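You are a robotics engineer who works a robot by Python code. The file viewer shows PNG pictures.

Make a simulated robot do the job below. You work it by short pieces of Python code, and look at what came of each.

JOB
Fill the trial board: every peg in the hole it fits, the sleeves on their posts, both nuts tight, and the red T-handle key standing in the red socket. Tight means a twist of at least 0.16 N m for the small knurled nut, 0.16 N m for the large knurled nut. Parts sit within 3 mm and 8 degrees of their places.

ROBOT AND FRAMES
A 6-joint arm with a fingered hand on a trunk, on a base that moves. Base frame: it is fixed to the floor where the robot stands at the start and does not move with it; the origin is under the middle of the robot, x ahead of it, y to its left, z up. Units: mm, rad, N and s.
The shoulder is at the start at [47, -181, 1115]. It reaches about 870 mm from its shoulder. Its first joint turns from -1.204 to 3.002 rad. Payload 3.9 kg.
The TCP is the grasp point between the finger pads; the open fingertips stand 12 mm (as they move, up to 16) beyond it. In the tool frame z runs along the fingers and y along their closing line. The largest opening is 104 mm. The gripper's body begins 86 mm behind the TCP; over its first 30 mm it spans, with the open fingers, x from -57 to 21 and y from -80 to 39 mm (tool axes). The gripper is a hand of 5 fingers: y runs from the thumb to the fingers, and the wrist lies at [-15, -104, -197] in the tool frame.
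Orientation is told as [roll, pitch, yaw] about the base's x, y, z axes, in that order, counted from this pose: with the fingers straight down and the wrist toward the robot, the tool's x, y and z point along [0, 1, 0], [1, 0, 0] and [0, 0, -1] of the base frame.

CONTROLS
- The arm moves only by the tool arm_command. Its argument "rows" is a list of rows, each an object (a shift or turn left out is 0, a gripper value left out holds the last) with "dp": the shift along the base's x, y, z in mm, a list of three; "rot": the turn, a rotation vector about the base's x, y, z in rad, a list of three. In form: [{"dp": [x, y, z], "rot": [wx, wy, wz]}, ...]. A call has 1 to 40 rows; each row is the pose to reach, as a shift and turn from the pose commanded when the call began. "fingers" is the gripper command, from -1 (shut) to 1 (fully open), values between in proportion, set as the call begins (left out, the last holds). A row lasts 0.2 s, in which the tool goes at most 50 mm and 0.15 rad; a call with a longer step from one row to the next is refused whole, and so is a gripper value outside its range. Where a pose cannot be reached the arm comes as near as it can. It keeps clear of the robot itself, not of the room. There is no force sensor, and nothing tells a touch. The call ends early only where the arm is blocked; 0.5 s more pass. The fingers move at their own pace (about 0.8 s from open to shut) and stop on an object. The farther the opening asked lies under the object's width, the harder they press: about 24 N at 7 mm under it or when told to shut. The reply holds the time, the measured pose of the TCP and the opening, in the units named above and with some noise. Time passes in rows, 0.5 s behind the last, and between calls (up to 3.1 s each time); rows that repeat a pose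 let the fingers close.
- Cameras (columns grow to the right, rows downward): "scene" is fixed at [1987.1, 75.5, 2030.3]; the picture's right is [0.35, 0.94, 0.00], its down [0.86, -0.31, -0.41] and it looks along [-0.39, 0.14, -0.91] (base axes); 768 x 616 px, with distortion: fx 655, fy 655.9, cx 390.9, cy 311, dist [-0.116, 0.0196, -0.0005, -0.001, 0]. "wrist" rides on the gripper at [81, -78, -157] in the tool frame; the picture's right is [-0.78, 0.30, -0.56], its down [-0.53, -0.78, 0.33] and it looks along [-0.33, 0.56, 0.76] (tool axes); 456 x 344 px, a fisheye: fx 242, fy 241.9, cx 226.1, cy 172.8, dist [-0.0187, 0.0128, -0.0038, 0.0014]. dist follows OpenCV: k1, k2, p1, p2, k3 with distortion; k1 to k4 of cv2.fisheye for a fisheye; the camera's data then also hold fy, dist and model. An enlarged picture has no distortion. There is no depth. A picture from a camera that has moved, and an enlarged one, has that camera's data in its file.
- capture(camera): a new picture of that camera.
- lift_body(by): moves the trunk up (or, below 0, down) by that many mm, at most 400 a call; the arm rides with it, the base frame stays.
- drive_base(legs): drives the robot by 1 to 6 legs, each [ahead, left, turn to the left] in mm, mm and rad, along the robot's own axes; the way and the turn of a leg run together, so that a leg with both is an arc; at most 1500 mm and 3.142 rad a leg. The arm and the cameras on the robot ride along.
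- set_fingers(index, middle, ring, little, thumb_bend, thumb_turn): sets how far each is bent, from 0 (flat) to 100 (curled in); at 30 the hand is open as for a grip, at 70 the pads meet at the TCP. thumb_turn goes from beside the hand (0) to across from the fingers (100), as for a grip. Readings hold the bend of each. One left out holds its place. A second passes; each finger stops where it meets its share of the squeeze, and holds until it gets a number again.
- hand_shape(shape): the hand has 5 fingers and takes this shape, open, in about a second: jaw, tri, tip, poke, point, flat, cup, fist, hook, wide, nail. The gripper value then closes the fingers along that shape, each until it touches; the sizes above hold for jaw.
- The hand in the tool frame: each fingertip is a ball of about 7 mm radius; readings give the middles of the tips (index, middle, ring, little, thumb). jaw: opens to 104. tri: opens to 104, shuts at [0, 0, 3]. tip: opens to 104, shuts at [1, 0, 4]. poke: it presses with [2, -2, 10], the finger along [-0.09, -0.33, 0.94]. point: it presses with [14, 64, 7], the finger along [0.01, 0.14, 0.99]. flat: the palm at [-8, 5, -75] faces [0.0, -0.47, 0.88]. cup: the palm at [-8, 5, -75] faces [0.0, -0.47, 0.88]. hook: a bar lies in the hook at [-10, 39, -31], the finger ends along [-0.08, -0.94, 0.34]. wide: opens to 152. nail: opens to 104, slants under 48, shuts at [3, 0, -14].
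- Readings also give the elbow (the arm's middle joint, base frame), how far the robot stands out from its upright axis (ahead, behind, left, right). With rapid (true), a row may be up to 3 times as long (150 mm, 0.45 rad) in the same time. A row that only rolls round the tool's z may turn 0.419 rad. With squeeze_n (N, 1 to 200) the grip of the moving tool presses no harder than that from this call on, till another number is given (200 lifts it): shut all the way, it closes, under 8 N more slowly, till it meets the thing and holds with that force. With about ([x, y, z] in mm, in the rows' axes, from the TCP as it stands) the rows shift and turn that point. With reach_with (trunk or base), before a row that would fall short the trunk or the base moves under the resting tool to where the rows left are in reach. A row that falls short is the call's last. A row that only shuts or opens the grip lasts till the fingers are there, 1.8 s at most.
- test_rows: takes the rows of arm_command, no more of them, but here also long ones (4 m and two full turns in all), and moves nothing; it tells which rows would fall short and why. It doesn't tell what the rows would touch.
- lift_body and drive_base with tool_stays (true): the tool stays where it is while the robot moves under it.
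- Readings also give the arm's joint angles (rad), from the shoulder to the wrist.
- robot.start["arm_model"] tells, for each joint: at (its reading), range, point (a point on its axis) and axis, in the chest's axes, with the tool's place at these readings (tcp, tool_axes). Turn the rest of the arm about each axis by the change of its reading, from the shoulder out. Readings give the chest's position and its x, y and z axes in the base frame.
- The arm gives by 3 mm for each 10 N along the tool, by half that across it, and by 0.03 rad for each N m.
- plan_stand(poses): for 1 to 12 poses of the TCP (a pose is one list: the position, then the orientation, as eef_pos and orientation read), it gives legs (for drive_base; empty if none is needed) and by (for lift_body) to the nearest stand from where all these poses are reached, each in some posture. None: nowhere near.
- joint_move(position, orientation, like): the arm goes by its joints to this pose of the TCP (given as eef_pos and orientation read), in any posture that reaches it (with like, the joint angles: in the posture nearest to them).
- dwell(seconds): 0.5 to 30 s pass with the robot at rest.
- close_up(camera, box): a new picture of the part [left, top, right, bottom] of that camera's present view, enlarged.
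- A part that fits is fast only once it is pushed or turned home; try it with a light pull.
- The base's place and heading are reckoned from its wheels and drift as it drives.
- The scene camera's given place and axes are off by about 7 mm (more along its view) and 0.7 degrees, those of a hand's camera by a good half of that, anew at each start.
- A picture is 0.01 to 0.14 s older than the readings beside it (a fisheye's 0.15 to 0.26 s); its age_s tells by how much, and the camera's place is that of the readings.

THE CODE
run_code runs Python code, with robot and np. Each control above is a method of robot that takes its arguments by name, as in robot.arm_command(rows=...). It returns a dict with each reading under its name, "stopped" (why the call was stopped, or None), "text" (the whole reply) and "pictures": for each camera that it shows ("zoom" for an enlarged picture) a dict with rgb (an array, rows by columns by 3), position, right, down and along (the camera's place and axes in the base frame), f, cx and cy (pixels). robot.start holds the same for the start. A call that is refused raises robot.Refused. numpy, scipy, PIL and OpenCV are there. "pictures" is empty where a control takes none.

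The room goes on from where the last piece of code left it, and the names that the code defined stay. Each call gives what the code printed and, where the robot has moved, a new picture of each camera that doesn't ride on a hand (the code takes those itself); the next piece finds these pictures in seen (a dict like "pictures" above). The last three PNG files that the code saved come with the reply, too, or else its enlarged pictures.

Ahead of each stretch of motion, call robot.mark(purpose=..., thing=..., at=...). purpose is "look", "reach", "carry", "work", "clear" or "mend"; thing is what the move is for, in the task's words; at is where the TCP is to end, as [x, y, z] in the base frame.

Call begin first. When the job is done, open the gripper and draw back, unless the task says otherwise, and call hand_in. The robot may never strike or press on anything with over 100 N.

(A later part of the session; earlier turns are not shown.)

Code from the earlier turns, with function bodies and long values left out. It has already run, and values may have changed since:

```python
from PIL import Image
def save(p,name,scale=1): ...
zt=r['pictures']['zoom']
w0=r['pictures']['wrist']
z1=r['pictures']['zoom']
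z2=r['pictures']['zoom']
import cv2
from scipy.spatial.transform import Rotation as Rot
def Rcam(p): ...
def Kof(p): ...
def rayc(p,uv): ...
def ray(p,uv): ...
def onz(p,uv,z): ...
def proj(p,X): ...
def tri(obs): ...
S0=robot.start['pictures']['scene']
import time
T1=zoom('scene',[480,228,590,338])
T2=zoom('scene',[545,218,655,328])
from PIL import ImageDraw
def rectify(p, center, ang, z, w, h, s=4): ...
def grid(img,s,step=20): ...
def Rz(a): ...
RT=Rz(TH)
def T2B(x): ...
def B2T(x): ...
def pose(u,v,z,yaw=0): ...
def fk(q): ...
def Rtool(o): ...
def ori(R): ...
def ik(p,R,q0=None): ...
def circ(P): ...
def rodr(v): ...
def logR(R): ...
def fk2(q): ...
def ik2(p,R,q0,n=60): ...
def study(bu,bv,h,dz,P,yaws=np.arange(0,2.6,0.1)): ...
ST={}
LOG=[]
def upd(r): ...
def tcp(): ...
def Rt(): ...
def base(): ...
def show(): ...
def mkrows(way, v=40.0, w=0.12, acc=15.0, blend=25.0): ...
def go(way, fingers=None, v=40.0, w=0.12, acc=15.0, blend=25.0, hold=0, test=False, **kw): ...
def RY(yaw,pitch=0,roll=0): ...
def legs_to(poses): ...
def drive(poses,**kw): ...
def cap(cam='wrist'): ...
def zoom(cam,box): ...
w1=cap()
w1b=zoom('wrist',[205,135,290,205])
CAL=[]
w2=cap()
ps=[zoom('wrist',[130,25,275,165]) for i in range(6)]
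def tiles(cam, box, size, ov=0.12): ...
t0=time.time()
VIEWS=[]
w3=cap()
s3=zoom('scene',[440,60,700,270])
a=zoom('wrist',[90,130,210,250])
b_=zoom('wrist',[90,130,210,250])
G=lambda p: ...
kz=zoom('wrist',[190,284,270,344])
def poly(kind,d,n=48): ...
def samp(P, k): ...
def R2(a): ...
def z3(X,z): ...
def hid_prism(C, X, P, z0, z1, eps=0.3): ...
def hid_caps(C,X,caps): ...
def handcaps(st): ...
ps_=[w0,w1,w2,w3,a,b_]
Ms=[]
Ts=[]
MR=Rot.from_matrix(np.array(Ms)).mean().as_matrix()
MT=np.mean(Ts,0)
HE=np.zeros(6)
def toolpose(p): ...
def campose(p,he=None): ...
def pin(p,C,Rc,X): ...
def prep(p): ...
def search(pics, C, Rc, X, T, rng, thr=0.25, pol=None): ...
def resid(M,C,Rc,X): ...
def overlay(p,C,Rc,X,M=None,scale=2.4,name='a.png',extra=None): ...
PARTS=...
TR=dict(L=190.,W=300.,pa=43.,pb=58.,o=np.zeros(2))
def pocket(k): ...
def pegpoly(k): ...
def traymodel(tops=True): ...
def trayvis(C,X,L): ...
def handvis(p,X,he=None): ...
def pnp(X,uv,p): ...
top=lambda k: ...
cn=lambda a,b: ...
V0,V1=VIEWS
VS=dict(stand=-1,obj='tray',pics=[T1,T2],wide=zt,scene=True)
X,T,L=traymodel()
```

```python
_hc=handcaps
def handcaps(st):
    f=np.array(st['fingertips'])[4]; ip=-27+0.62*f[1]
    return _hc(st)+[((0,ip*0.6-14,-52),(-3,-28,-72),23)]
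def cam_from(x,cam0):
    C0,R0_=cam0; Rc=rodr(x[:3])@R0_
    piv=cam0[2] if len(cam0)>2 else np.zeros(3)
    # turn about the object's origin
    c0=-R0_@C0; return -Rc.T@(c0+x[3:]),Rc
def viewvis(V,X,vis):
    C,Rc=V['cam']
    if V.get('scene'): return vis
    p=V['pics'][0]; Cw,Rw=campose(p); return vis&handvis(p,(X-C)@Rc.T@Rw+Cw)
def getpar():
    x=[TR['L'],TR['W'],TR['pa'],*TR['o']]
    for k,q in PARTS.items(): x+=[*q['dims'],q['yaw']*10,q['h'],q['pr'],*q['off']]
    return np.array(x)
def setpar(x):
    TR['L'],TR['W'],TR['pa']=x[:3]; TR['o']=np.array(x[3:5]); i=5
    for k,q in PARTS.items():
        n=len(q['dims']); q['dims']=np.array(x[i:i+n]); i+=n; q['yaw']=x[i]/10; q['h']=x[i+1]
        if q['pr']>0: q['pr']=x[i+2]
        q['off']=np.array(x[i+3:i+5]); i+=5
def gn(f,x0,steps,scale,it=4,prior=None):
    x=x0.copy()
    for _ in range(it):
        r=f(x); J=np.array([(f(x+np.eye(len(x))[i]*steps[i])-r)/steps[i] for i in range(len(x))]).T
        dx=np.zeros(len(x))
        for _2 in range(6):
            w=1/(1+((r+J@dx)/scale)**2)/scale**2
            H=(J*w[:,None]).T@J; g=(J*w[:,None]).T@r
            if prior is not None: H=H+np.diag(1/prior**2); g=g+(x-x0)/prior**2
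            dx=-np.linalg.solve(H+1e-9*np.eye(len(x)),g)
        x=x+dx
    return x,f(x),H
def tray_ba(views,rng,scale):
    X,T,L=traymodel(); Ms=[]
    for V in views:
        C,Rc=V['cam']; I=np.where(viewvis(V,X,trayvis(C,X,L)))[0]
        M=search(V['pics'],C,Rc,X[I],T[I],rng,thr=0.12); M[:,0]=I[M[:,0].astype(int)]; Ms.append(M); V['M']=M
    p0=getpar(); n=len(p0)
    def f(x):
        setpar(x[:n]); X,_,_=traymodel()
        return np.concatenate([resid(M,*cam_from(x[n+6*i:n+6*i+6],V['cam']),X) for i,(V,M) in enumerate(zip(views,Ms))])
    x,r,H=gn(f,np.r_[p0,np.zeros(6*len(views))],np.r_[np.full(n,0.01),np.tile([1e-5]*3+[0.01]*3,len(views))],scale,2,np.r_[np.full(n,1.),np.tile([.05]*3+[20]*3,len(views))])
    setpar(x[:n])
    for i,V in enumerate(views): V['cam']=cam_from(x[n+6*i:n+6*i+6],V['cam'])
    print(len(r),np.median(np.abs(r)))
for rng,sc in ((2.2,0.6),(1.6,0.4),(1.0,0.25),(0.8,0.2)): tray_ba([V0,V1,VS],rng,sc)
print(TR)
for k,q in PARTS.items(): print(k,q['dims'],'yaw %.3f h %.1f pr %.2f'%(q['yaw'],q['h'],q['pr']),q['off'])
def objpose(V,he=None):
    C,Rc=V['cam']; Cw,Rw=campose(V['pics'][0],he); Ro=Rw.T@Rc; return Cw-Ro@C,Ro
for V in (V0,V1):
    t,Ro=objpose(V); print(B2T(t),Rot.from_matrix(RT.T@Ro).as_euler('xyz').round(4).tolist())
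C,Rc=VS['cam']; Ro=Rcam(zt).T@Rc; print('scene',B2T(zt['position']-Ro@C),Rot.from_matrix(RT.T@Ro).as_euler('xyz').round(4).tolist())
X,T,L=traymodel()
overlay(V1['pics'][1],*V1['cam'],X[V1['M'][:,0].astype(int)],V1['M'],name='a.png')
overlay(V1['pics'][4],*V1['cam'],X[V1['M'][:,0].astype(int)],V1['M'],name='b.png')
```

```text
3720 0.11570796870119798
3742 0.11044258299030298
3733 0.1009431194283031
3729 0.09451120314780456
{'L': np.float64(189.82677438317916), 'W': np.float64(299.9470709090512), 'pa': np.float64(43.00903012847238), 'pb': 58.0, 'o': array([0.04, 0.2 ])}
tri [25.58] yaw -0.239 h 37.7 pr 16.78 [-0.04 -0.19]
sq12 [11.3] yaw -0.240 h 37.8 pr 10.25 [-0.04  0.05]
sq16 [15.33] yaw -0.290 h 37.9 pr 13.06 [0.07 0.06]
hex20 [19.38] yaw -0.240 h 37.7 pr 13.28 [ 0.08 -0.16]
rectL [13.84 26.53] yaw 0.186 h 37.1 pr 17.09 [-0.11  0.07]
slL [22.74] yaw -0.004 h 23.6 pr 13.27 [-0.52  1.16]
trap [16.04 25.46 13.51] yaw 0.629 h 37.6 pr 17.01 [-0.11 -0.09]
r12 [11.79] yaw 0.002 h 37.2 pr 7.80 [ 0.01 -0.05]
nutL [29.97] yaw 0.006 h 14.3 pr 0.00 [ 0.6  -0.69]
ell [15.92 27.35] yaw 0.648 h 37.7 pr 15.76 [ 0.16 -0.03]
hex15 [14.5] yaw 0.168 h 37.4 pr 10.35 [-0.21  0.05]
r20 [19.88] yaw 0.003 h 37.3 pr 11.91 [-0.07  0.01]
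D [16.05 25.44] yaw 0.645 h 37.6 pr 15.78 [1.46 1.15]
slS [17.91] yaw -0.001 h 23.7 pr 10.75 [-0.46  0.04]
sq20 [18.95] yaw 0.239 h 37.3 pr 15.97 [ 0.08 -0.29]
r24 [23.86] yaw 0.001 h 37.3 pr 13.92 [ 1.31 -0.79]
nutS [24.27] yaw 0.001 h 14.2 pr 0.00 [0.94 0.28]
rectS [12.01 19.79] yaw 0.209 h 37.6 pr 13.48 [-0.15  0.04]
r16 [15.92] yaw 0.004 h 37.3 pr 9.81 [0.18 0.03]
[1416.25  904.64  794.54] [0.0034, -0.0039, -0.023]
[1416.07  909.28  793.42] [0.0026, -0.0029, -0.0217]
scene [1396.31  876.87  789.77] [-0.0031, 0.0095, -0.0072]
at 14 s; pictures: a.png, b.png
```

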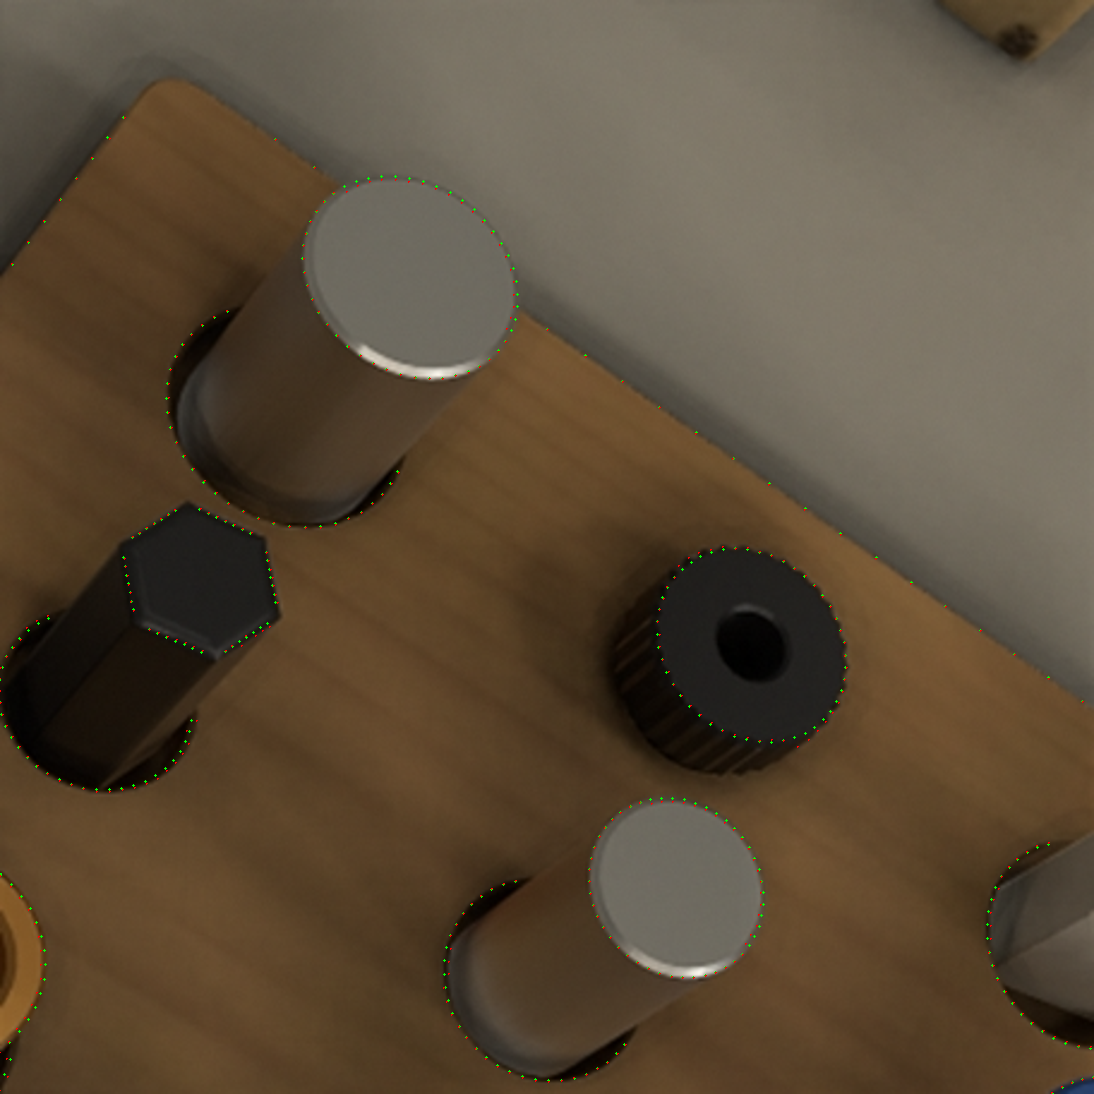

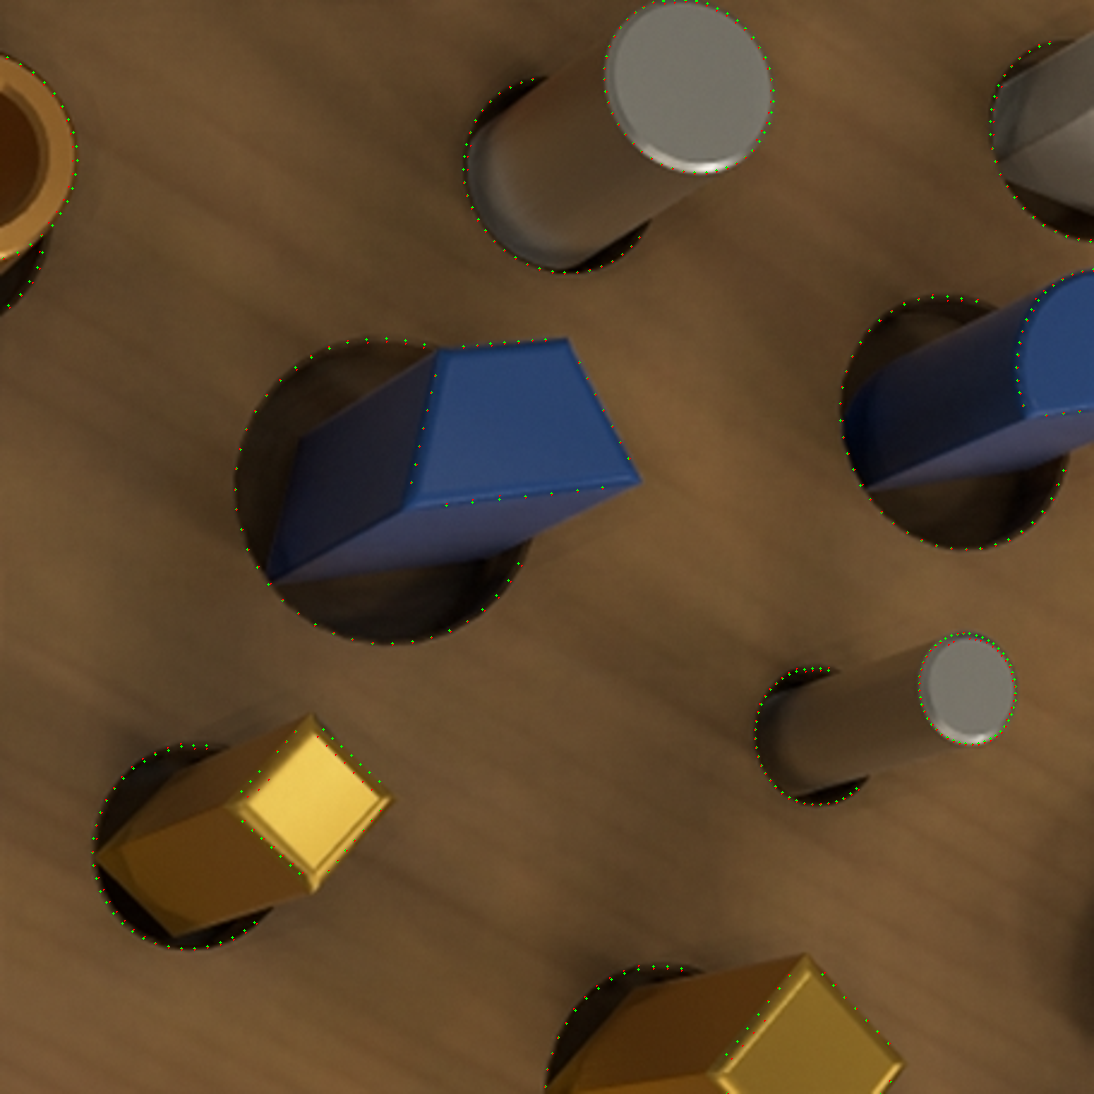

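```python
def withcam(p,cam):
    q=dict(p); q['position']=cam[0]; q['right'],q['down'],q['along']=cam[1]; return q
P0=lambda p: withcam(p,V0['cam']); P1=lambda p: withcam(p,V1['cam']); PS=lambda p: withcam(p,VS['cam'])
hole,e=tri([(P0(CAL[-1]),np.array((458,645))/2.2),(P1(kz),np.array((370,573))/1.5)]); print('key hole',hole,e)
print('block corner',tri([(P0(CAL[-1]),np.array((205,632))/2.2),(P1(kz),np.array((167,485))/1.5)]))
for z in (130,150,170,190): print(z,onz(PS(z1),[(380,285),(274,318),(487,255)],z).ravel())
print('screwdriver top',tri([(P1(w3),np.array((785,262))/2.5),(PS(z3),(475,200))]),'rack',tri([(P1(w3),np.array((678,247))/2.5),(PS(z3),(494,263))]))
print('rack foot',onz(P1(V1['wide']),np.array([(712,33),(770,78)])/2.4,-18))
print('left rail inner foot',onz(P1(V1['wide']),np.array([(0,362),(325,5)])/2.4,-18))
print('left rail top, scene',onz(PS(z3),[(519,25),(548,22),(643,325),(668,316)],12))
print('rail top, wrist',onz(P1(V1['wide']),np.array([(0,185),(225,0),(0,315),(280,0)])/2.4,12))
print('front right post foot',onz(PS(z2),[(247,240),(297,260)],12),'far right',onz(PS(S0),(355,482),-18),'board',onz(PS(S0),(240,424),2))
print('front left post',onz(P0(w2),np.array([(125,310),(85,320)])/2.5,12))
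save(zoom('wrist',[0,130,130,330]),'a.png',2)
save(zoom('scene',[590,30,730,140]),'b.png',1.3)
```

```text
key hole [-171.15 -139.65   23.72] [np.float64(0.05247116213973043), np.float64(0.052471162139715144)]
block corner (array([-171.84, -112.4 ,  -15.75]), [np.float64(0.008822348364561208), np.float64(0.008822348364537528)])
130 [-187.62 -137.44  130.   -180.41 -180.59  130.   -193.49  -93.86  130.  ]
150 [-174.46 -143.76  150.   -167.38 -186.14  150.   -180.22 -100.96  150.  ]
170 [-161.29 -150.08  170.   -154.34 -191.68  170.   -166.95 -108.06  170.  ]
190 [-148.13 -156.4   190.   -141.31 -197.23  190.   -153.68 -115.17  190.  ]
Traceback (most recent call last):
  File "code22", line 8, in <module>
    print('screwdriver top',tri([(P1(w3),np.array((785,262))/2.5),(PS(z3),(475,200))]),'rack',tri([(P1(w3),np.array((678,247))/2.5),(PS(z3),(494,263))]))
                                                                   ~~^^^^
  File "code22", line 4, in <lambda>
    P0=lambda p: withcam(p,V0['cam']); P1=lambda p: withcam(p,V1['cam']); PS=lambda p: withcam(p,VS['cam'])
                                                                                       ~~~~~~~^^^^^^^^^^^^^
  File "code22", line 3, in withcam
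    q=dict(p); q['position']=cam[0]; q['right'],q['down'],q['along']=cam[1]; return q
TypeError: 'function' object is not iterable
at 14 s; pictures: none, as the robot has not moved
```

```python
zz=zoom('scene',[320,200,768,560])
print('screwdriver top',tri([(P1(w3),np.array((785,262))/2.5),(PS(zz),(475,200))]),'rack',tri([(P1(w3),np.array((678,247))/2.5),(PS(zz),(494,263))]))
print('rack foot',onz(P1(V1['wide']),np.array([(712,33),(770,78)])/2.4,-16))
print('left rail inner foot',onz(P1(V1['wide']),np.array([(0,362),(325,5)])/2.4,-16))
print('left rail top, scene',onz(PS(zz),[(519,25),(548,22),(643,325),(668,316)],14))
print('rail top, wrist',onz(P1(V1['wide']),np.array([(0,185),(225,0),(0,315),(280,0)])/2.4,14))
print('front right post foot',onz(PS(z2),[(247,240),(297,260)],14),'far right',onz(PS(S0),(355,482),-16),'board',onz(PS(S0),(240,424),4))
print('front left post',onz(P0(w2),np.array([(125,310),(85,320)])/2.5,14))
save(zoom('wrist',[0,130,130,330]),'a.png',2)
save(zoom('scene',[590,30,730,140]),'b.png',1.3)
save(zoom('scene',[610,130,768,420]),'c.png',1.3)
```

```text
screwdriver top (array([181.46, -28.92, 207.49]), [np.float64(0.7384430421606503), np.float64(0.7384430421606321)]) rack (array([230.84,   4.81, 126.14]), [np.float64(0.4843286788208454), np.float64(0.48432867882080943)])
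rack foot [[191.67  92.17 -16.  ]
 [191.37  58.55 -16.  ]]
left rail inner foot [[-73.98 213.8  -16.  ]
 [ 86.93 216.54 -16.  ]]
left rail top, scene [[-123.73  200.12   14.  ]
 [-121.04  240.8    14.  ]
 [ 307.8   204.6    14.  ]
 [ 302.76  238.67   14.  ]]
rail top, wrist [[-38.98 238.05  14.  ]
 [ 48.84 232.39  14.  ]
 [-69.31 215.5   14.  ]
 [ 60.33 221.05  14.  ]]
front right post foot [[-320.84 -506.04   14.  ]
 [-296.65 -472.22   14.  ]] far right [ 336.1  -512.97  -16.  ] board [ 189.93 -713.62    4.  ]
front left post [[-288.95  207.23   14.  ]
 [-310.62  224.62   14.  ]]
at 14 s; pictures: a.png, b.png, c.png
```

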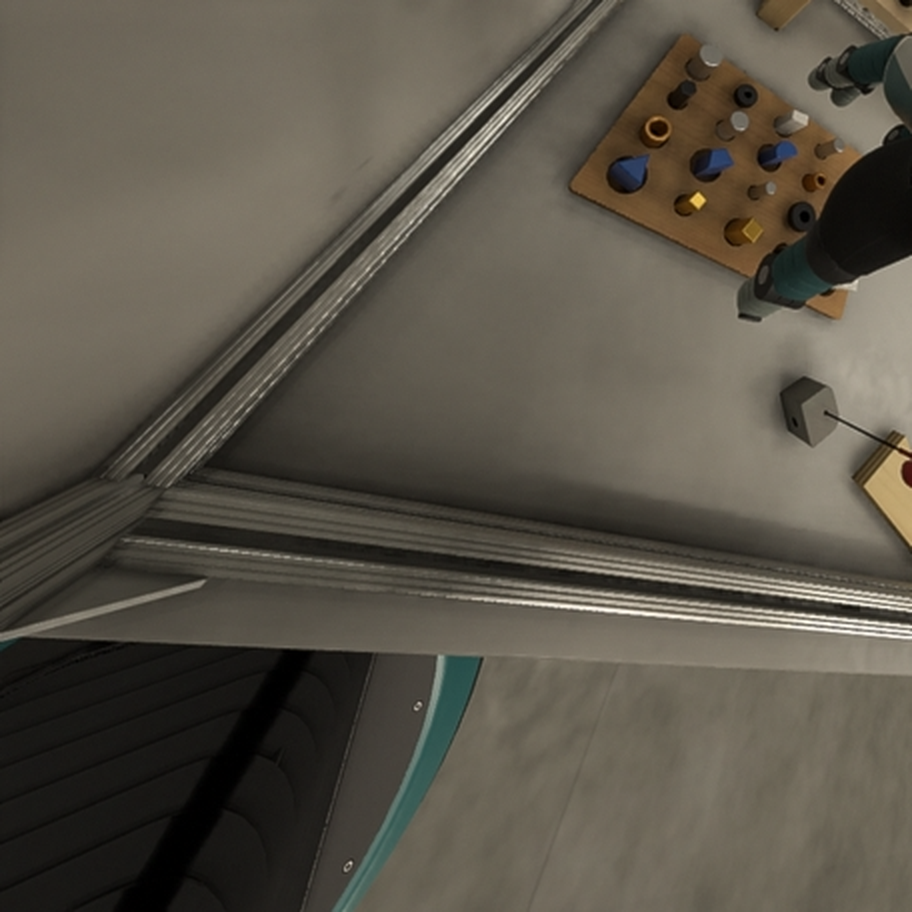

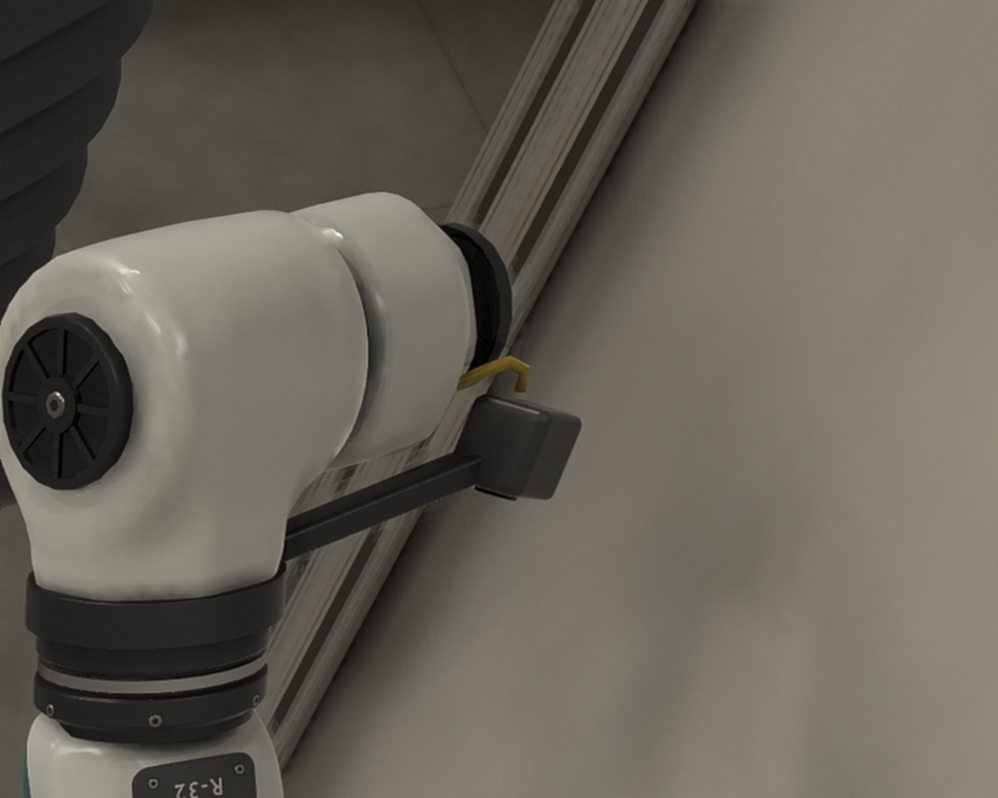

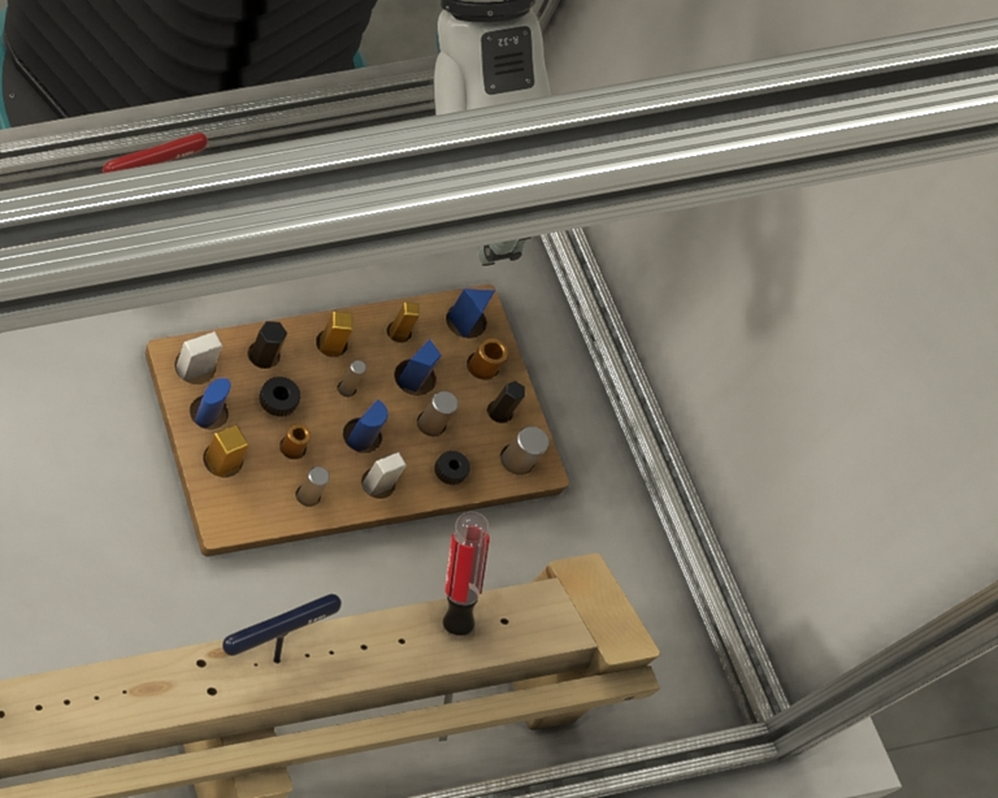

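```python
def fit_cam(V,model,visf,sched=((2.,0.5),(1.0,0.25),(0.6,0.15))):
    X,T,L=model
    for rng,sc in sched:
        C,Rc=V['cam']; I=np.where(viewvis(V,X,visf(C,X,L)))[0]
        M=search(V['pics'],C,Rc,X[I],T[I],rng,thr=0.12); M[:,0]=I[M[:,0].astype(int)]; V['M']=M
        x,r,H=gn(lambda x: resid(M,*cam_from(x,V['cam']),X),np.zeros(6),[1e-5]*3+[0.01]*3,sc,2,np.array([.03]*3+[20]*3))
        V['cam']=cam_from(x,V['cam'])
    V['n']=len(r); V['res']=float(np.median(np.abs(r))); return V
OBJ={}
OBJ['tray']=objpose(V1)
def flat(t,R): 
    y=np.arctan2(R[1,0],R[0,0]); return t,Rz(y)
def O2B(o,x): t,R=flat(*OBJ[o]); return t+R@np.array(x,float)
def B2O(o,x): t,R=flat(*OBJ[o]); return (np.array(x,float)-t)@R
def RO(o,yaw,pitch=0,roll=0): return flat(*OBJ[o])[1]@Rtool([roll,pitch,yaw])
def fval(op): return float(np.clip(op/52-1,-1,1))
def boxof(p,X,m=4):
    uv=proj(p,X); return [uv[:,0].min()-m,uv[:,1].min()-m,uv[:,0].max()+m,uv[:,1].max()+m]
def predcam(o,p):
    t,R=OBJ[o]; Cw,Rw=campose(p); return R.T@(Cw-t),Rw@R
tgt=O2B('tray',np.r_[pocket('r20'),38+50])
robot.mark(purpose='reach',thing='20 mm round peg',at=[float(a) for a in tgt])
go([(tgt,RO('tray',0))],fingers=fval(36),hold=1); show(); print(ST['fingertips'])
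w=cap(); save(w,'a.png',2.5)
V2=dict(stand=1,obj='tray',pics=tiles('wrist',[60,90,290,320],90),wide=zoom('wrist',[160,140,280,260]))
V2['cam']=predcam('tray',w); fit_cam(V2,traymodel(),trayvis,((3,1),(2.,0.5),(1.0,0.25),(0.6,0.15))); VIEWS.append(V2)
t,Ro=objpose(V2); print(V2['n'],V2['res'],B2T(t),Rot.from_matrix(RT.T@Ro).as_euler('xyz').round(4).tolist())
save(V2['wide'],'b.png',2.4)
save(zoom('scene',[540,190,660,290]),'c.png',1.3)
```

```text
t 15.6 tcpT [1438.41  967.37  878.4 ] oriT [-0.002, 0.004, -0.019] open 37.7 base [ 689.02 1049.69    0.41] elbowT [1036.41  930.46  985.4 ] q [0.826, 0.204, 0.0, 1.171, -0.052, -1.33, 0.323]
[[7.6, 25.0, 3.5], [-8.4, 24.4, 4.4], [-25.4, -7.2, -55.6], [-35.3, -7.7, -61.8], [0.4, -26.3, 2.8]]
723 0.11128655724264515 [1415.71  910.21  792.26] [0.002, -0.0031, -0.0192]
at 16 s; pictures: scene, a.png, b.png, c.png
```

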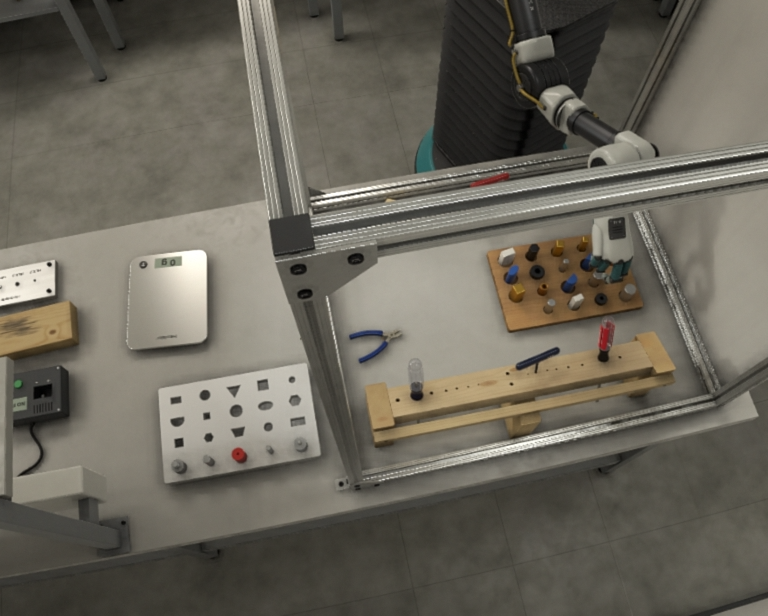

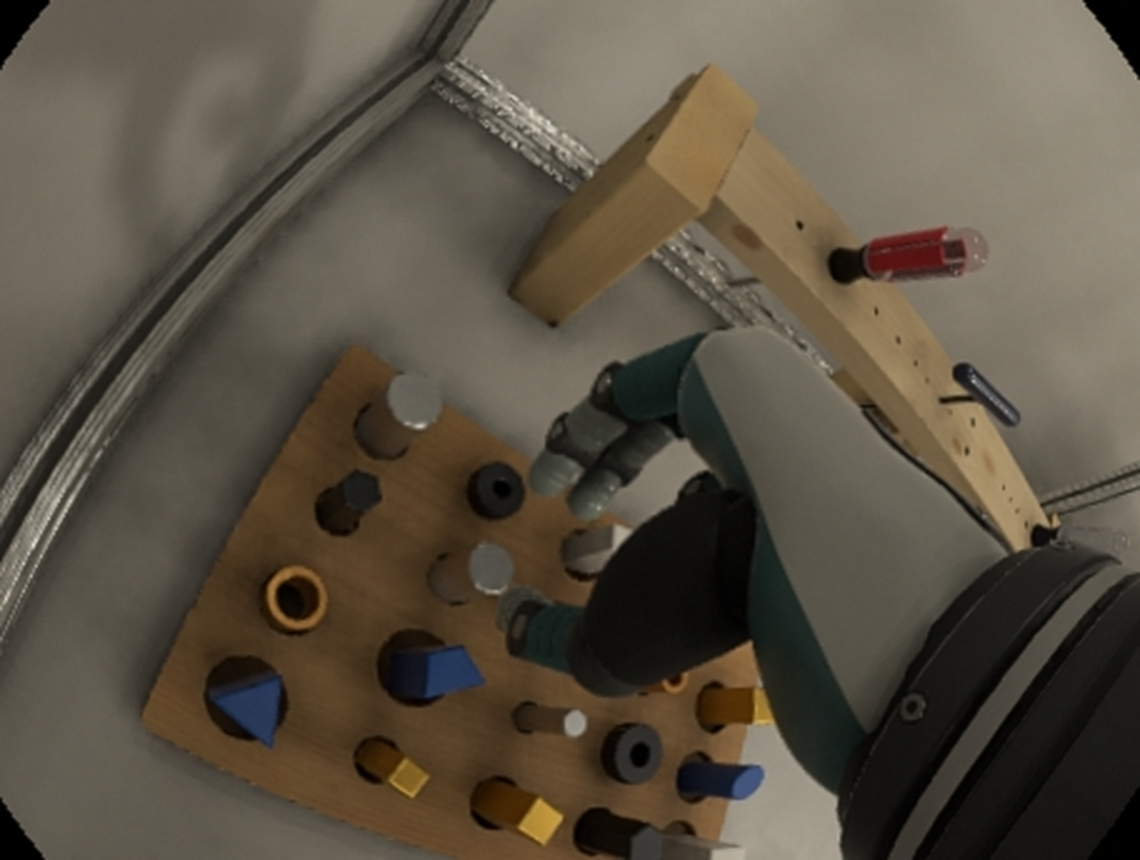

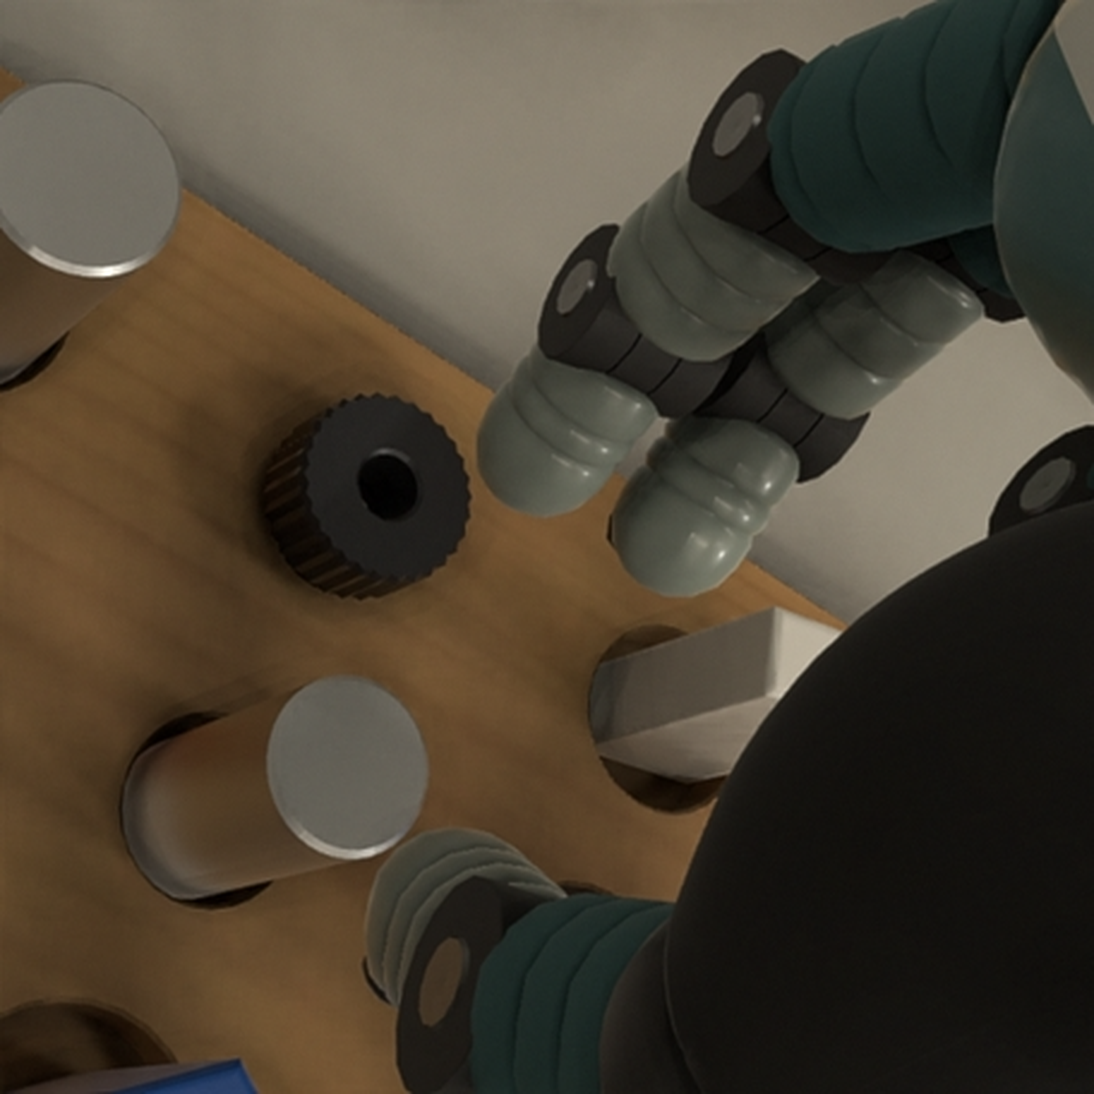

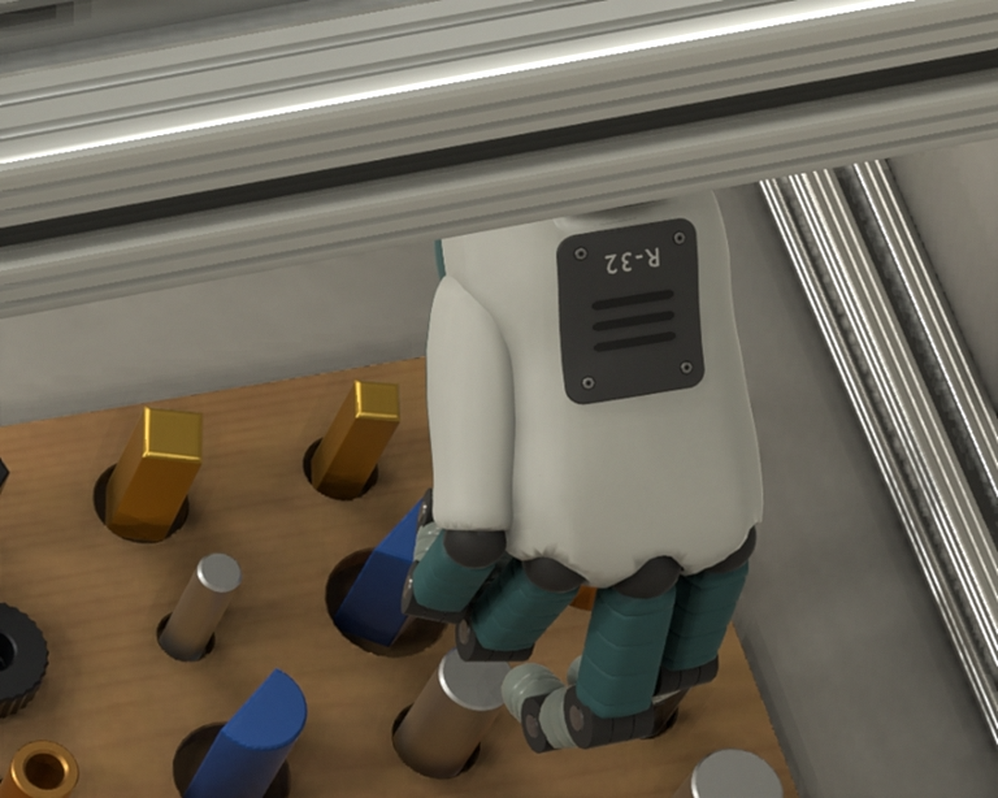

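```python
def ballpts(p,c,r,a0,a1,scale,rng=3.):
    c=(np.array(c)+0.5)/scale-0.5; r=r/scale; img=prep(p); an=np.radians(np.linspace(a0,a1,30)); n=np.c_[np.cos(an),np.sin(an)]
    s=np.arange(-rng-1,rng+1.01,0.25); q=(c+n[:,None]*(r+s)[None,:,None]).astype(np.float32)
    pr=cv2.remap(img,q[...,0],q[...,1],cv2.INTER_LINEAR); g=np.linalg.norm(pr[:,4:]-pr[:,:-4],axis=2); ss=s[2:-2]
    return c+n*(r+ss[g.argmax(1)])[:,None]
pw=V2['wide']
BALL=[(pw,0,ballpts(pw,(542,452),64,55,200,2.4)),(pw,1,ballpts(pw,(677,530),66,25,190,2.4)),(pw,4,ballpts(pw,(455,915),87,180,285,2.4)),
(CAL[0],0,ballpts(CAL[0],(325,403),77,100,215,2.2)),(CAL[0],1,ballpts(CAL[0],(482,517),81,70,200,2.2)),(CAL[0],2,ballpts(CAL[0],(662,598),82,70,225,2.2)),
(CAL[2],0,ballpts(CAL[2],(304,393),77,95,215,2.2)),(CAL[2],1,ballpts(CAL[2],(469,503),82,60,205,2.2)),(CAL[1],4,ballpts(CAL[1],(425,512),186,150,215,2,5))]
def ballres(he,rad,show=False):
    out=[]
    for p,i,uv in BALL:
        c=rodr(he[:3])@MR@(np.array(p['st']['fingertips'][i])-MT-he[3:]); d=rayc(p,uv)
        r=np.linalg.norm(np.cross(d,c),axis=1)-rad[1 if i==4 else 0]; out.append(r)
        if show: print(i,np.mean(r).round(2),np.std(r).round(2))
    return np.concatenate(out)
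def tilt(he): return np.concatenate([Rot.from_matrix(objpose(V,he)[1]).as_euler('xyz')[:2] for V in VIEWS])
f=lambda x: np.r_[ballres(x[:6],x[6:])*0.4,tilt(x[:6])*200]
x,r,H=gn(f,np.r_[np.zeros(6),6.5,7.],[1e-5]*3+[.01]*5,0.15,6,np.array([.005]*3+[5]*3+[1,1]))
print(x[:3].round(4).tolist(),x[3:],np.sqrt(np.diag(np.linalg.inv(H))).round(3).tolist(),MT); ballres(x[:6],x[6:],True); print(tilt(x[:6]).round(4).tolist())
for V in VIEWS:
    t,Ro=objpose(V,x[:6]); print(B2T(t),Rot.from_matrix(RT.T@Ro).as_euler('xyz').round(4).tolist())
HE_try=x[:6].copy()
sz=zoom('scene',[540,190,660,290])
def ballcirc(p,he,i,r):
    c=rodr(he[:3])@MR@(np.array(p['st']['fingertips'][i])-MT-he[3:]); e1=np.cross(c,[0,1,0]); e1/=np.linalg.norm(e1); e2=np.cross(c,e1); e2/=np.linalg.norm(e2)
    t=np.linspace(0,6.28,40)[:,None]; return c+r*(e1*np.cos(t)+e2*np.sin(t))
overlay(pw,np.zeros(3),np.eye(3),np.concatenate([ballcirc(pw,HE_try,i,x[7 if i==4 else 6]) for i in (0,1,4)]),name='a.png')
# fingertips in the scene picture, through the tray
C,Rc=V2['cam']; Xs=np.concatenate([ballcirc(pw,HE_try,i,0.3)[:1] for i in (0,1,4)])@Rc+C; print(Xs)
overlay(sz,*VS['cam'],np.concatenate([x_+6.4*(VS['cam'][1][0]*np.cos(np.linspace(0,6.28,30))[:,None]+VS['cam'][1][1]*np.sin(np.linspace(0,6.28,30))[:,None]) for x_ in Xs]),name=None,scale=4).crop((1300,1700,2300,2456)).save('b.png')
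```

```text
[0.0048, -0.0012, 0.0005] [-0.65  1.04 -1.74  7.67 10.26] [0.001, 0.001, 0.002, 0.349, 0.289, 0.338, 0.114, 0.182] [  82.06  -77.43 -157.52]
0 1.6 0.67
1 0.32 0.34
4 0.05 0.66
0 -0.27 0.25
1 0.43 0.36
2 -0.31 0.38
0 -0.53 0.51
1 0.01 0.27
4 -0.05 0.11
[0.0007, -0.0007, -0.0001, 0.0002, -0.0006, 0.0001]
[1415.92  901.89  795.04] [0.0007, -0.0007, -0.0256]
[1415.57  907.26  795.04] [-0.0001, 0.0002, -0.0244]
[1415.58  908.79  794.19] [-0.0006, 0.0001, -0.0218]
[[46.7  67.25 80.16]
 [46.2  51.23 79.3 ]
 [-4.57 59.76 81.09]]
at 16 s; pictures: a.png, b.png
```

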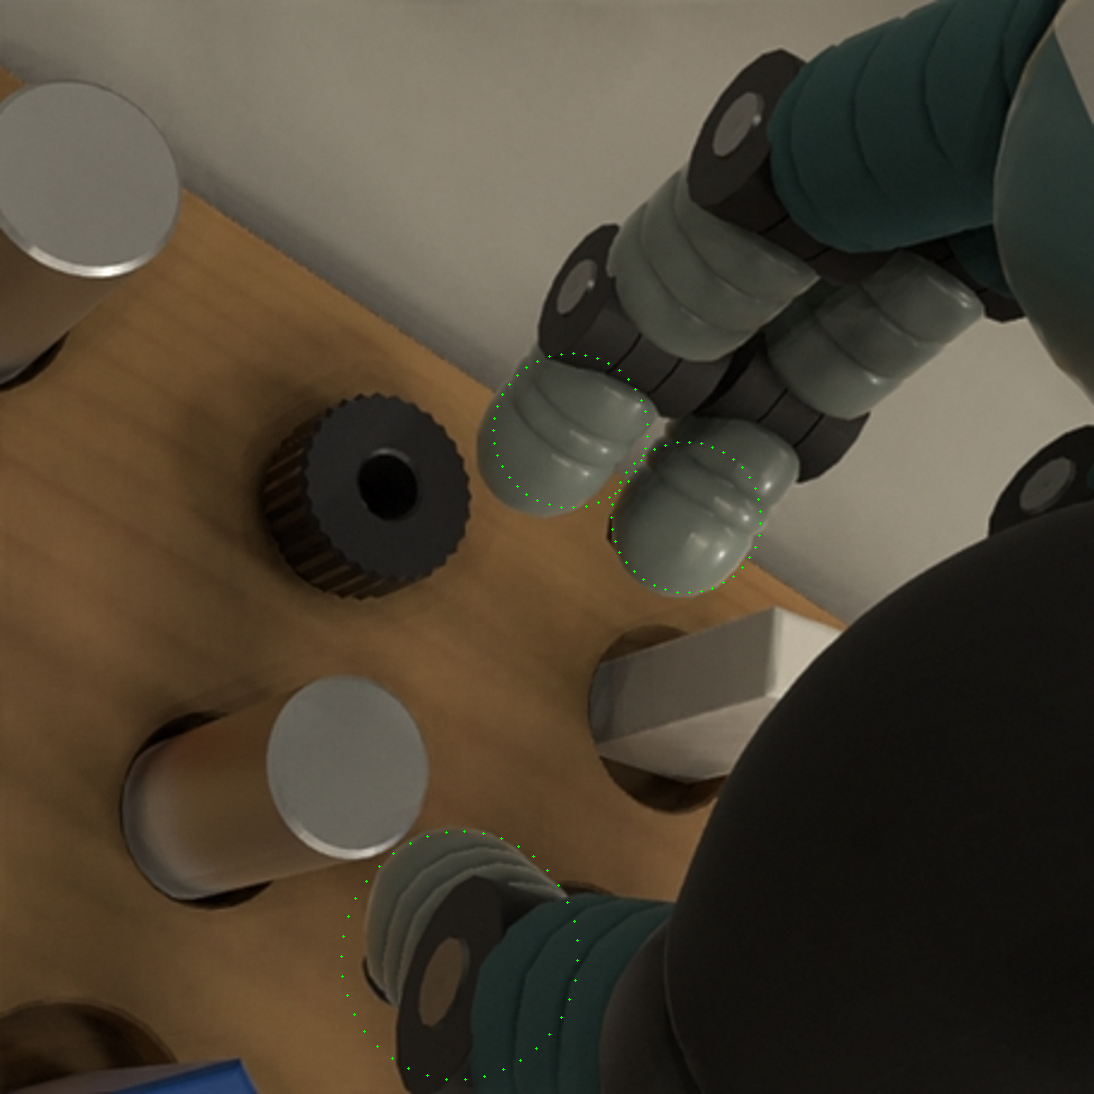

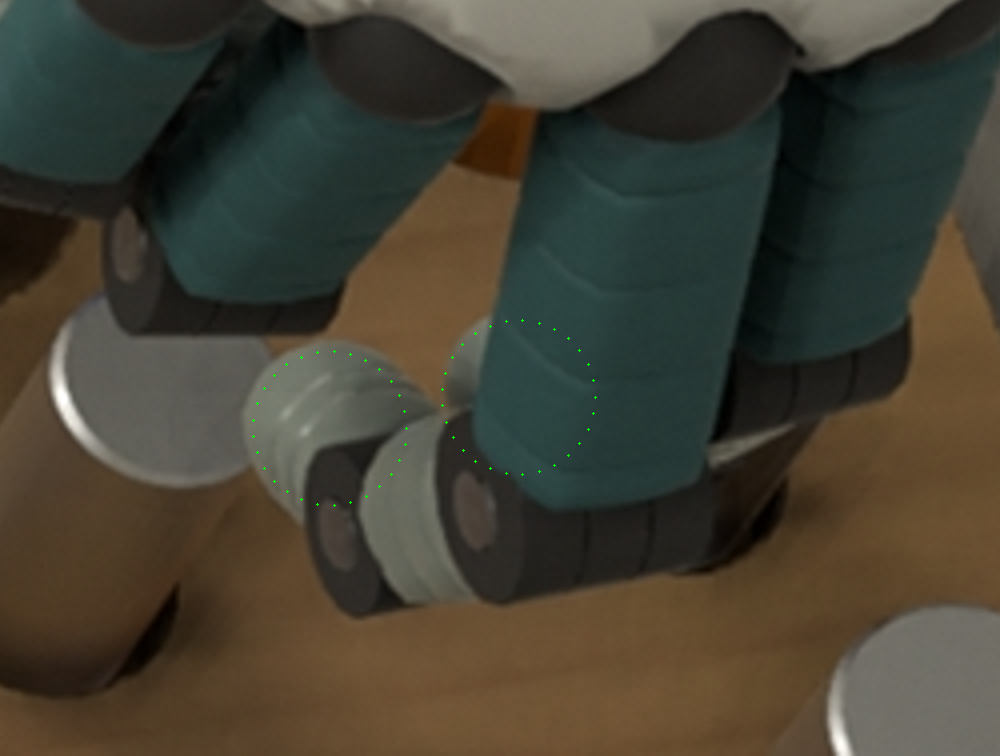

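```python
HE=HE_try.copy()
def toolray(p,uv): return MT+HE[3:], rayc(p,uv)[0]@(rodr(HE[:3])@MR)
def onx(C,d,x): return C+d*(x-C[0])/d[0]
for nm,uv,xs in (('iDIP',(576,288),(15,17,19)),('iPIP',(738,125),(17,19,21)),('tIP',(442,982),(7,9,11)),('ringDIP',(1047,484),(-18,))):
    print(nm,[onx(*toolray(pw,np.array(uv)/2.4),x_) for x_ in xs])
def tool_in_obj(V):
    C,Rc=V['cam']; R=Rc.T@rodr(HE[:3])@MR; return C-R@(MT+HE[3:]),R
t,R=tool_in_obj(V2); print('tool in tray',t,ori(R).round(4).tolist())
for nm,uv,xs in (('mDIP',(340,535),(-14,-16,-18)),('mPIP',(475,510),(-15,-17,-19)),('rPIP',(130,245),(-36,-40))):
    d=ray(PS(sz),(np.array(uv)+[1300,1700])/4)[0]@R; C=(VS['cam'][0]-t)@R
    print(nm,[onx(C,d,x_) for x_ in xs])
print('open: tIP',[onx(*toolray(CAL[1],np.array((453,320))/2),x_) for x_ in (7,9)],'iDIP',onx(*toolray(CAL[2],np.array((331,298))/2.2),18))
a=zoom('wrist',[190,215,250,275]); save(a,'a.png',2); b_=zoom('wrist',[205,140,275,210]); save(b_,'b.png',2)
```

```text
iDIP [array([15.  , 35.64, -2.31]), array([17.  , 32.26, -7.03]), array([ 19.  ,  28.89, -11.76])]
iPIP [array([ 17.  ,  42.17, -28.5 ]), array([ 19.  ,  38.49, -32.57]), array([ 21.  ,  34.81, -36.63])]
tIP [array([  7.  , -32.72,  -9.17]), array([  9.  , -33.89, -13.21]), array([ 11.  , -35.06, -17.24])]
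ringDIP [array([-18.  ,  20.9 , -38.48])]
tool in tray [21.85 59.28 83.94] [-0.0031, 0.0037, 0.0058]
mDIP [array([-14.  ,  37.22,  -2.96]), array([-16.  ,  38.99,  -7.23]), array([-18.  ,  40.76, -11.51])]
mPIP [array([-15.  ,  48.16, -29.61]), array([-17.  ,  49.89, -33.79]), array([-19.  ,  51.62, -37.98])]
rPIP [array([-36.  ,  21.05, -32.21]), array([-40.  ,  24.87, -40.89])]
open: tIP [array([  7.  , -52.34,  -8.22]), array([  9.  , -52.99, -12.28])] iDIP [ 18.    49.58 -15.48]
at 16 s; pictures: a.png, b.png
```

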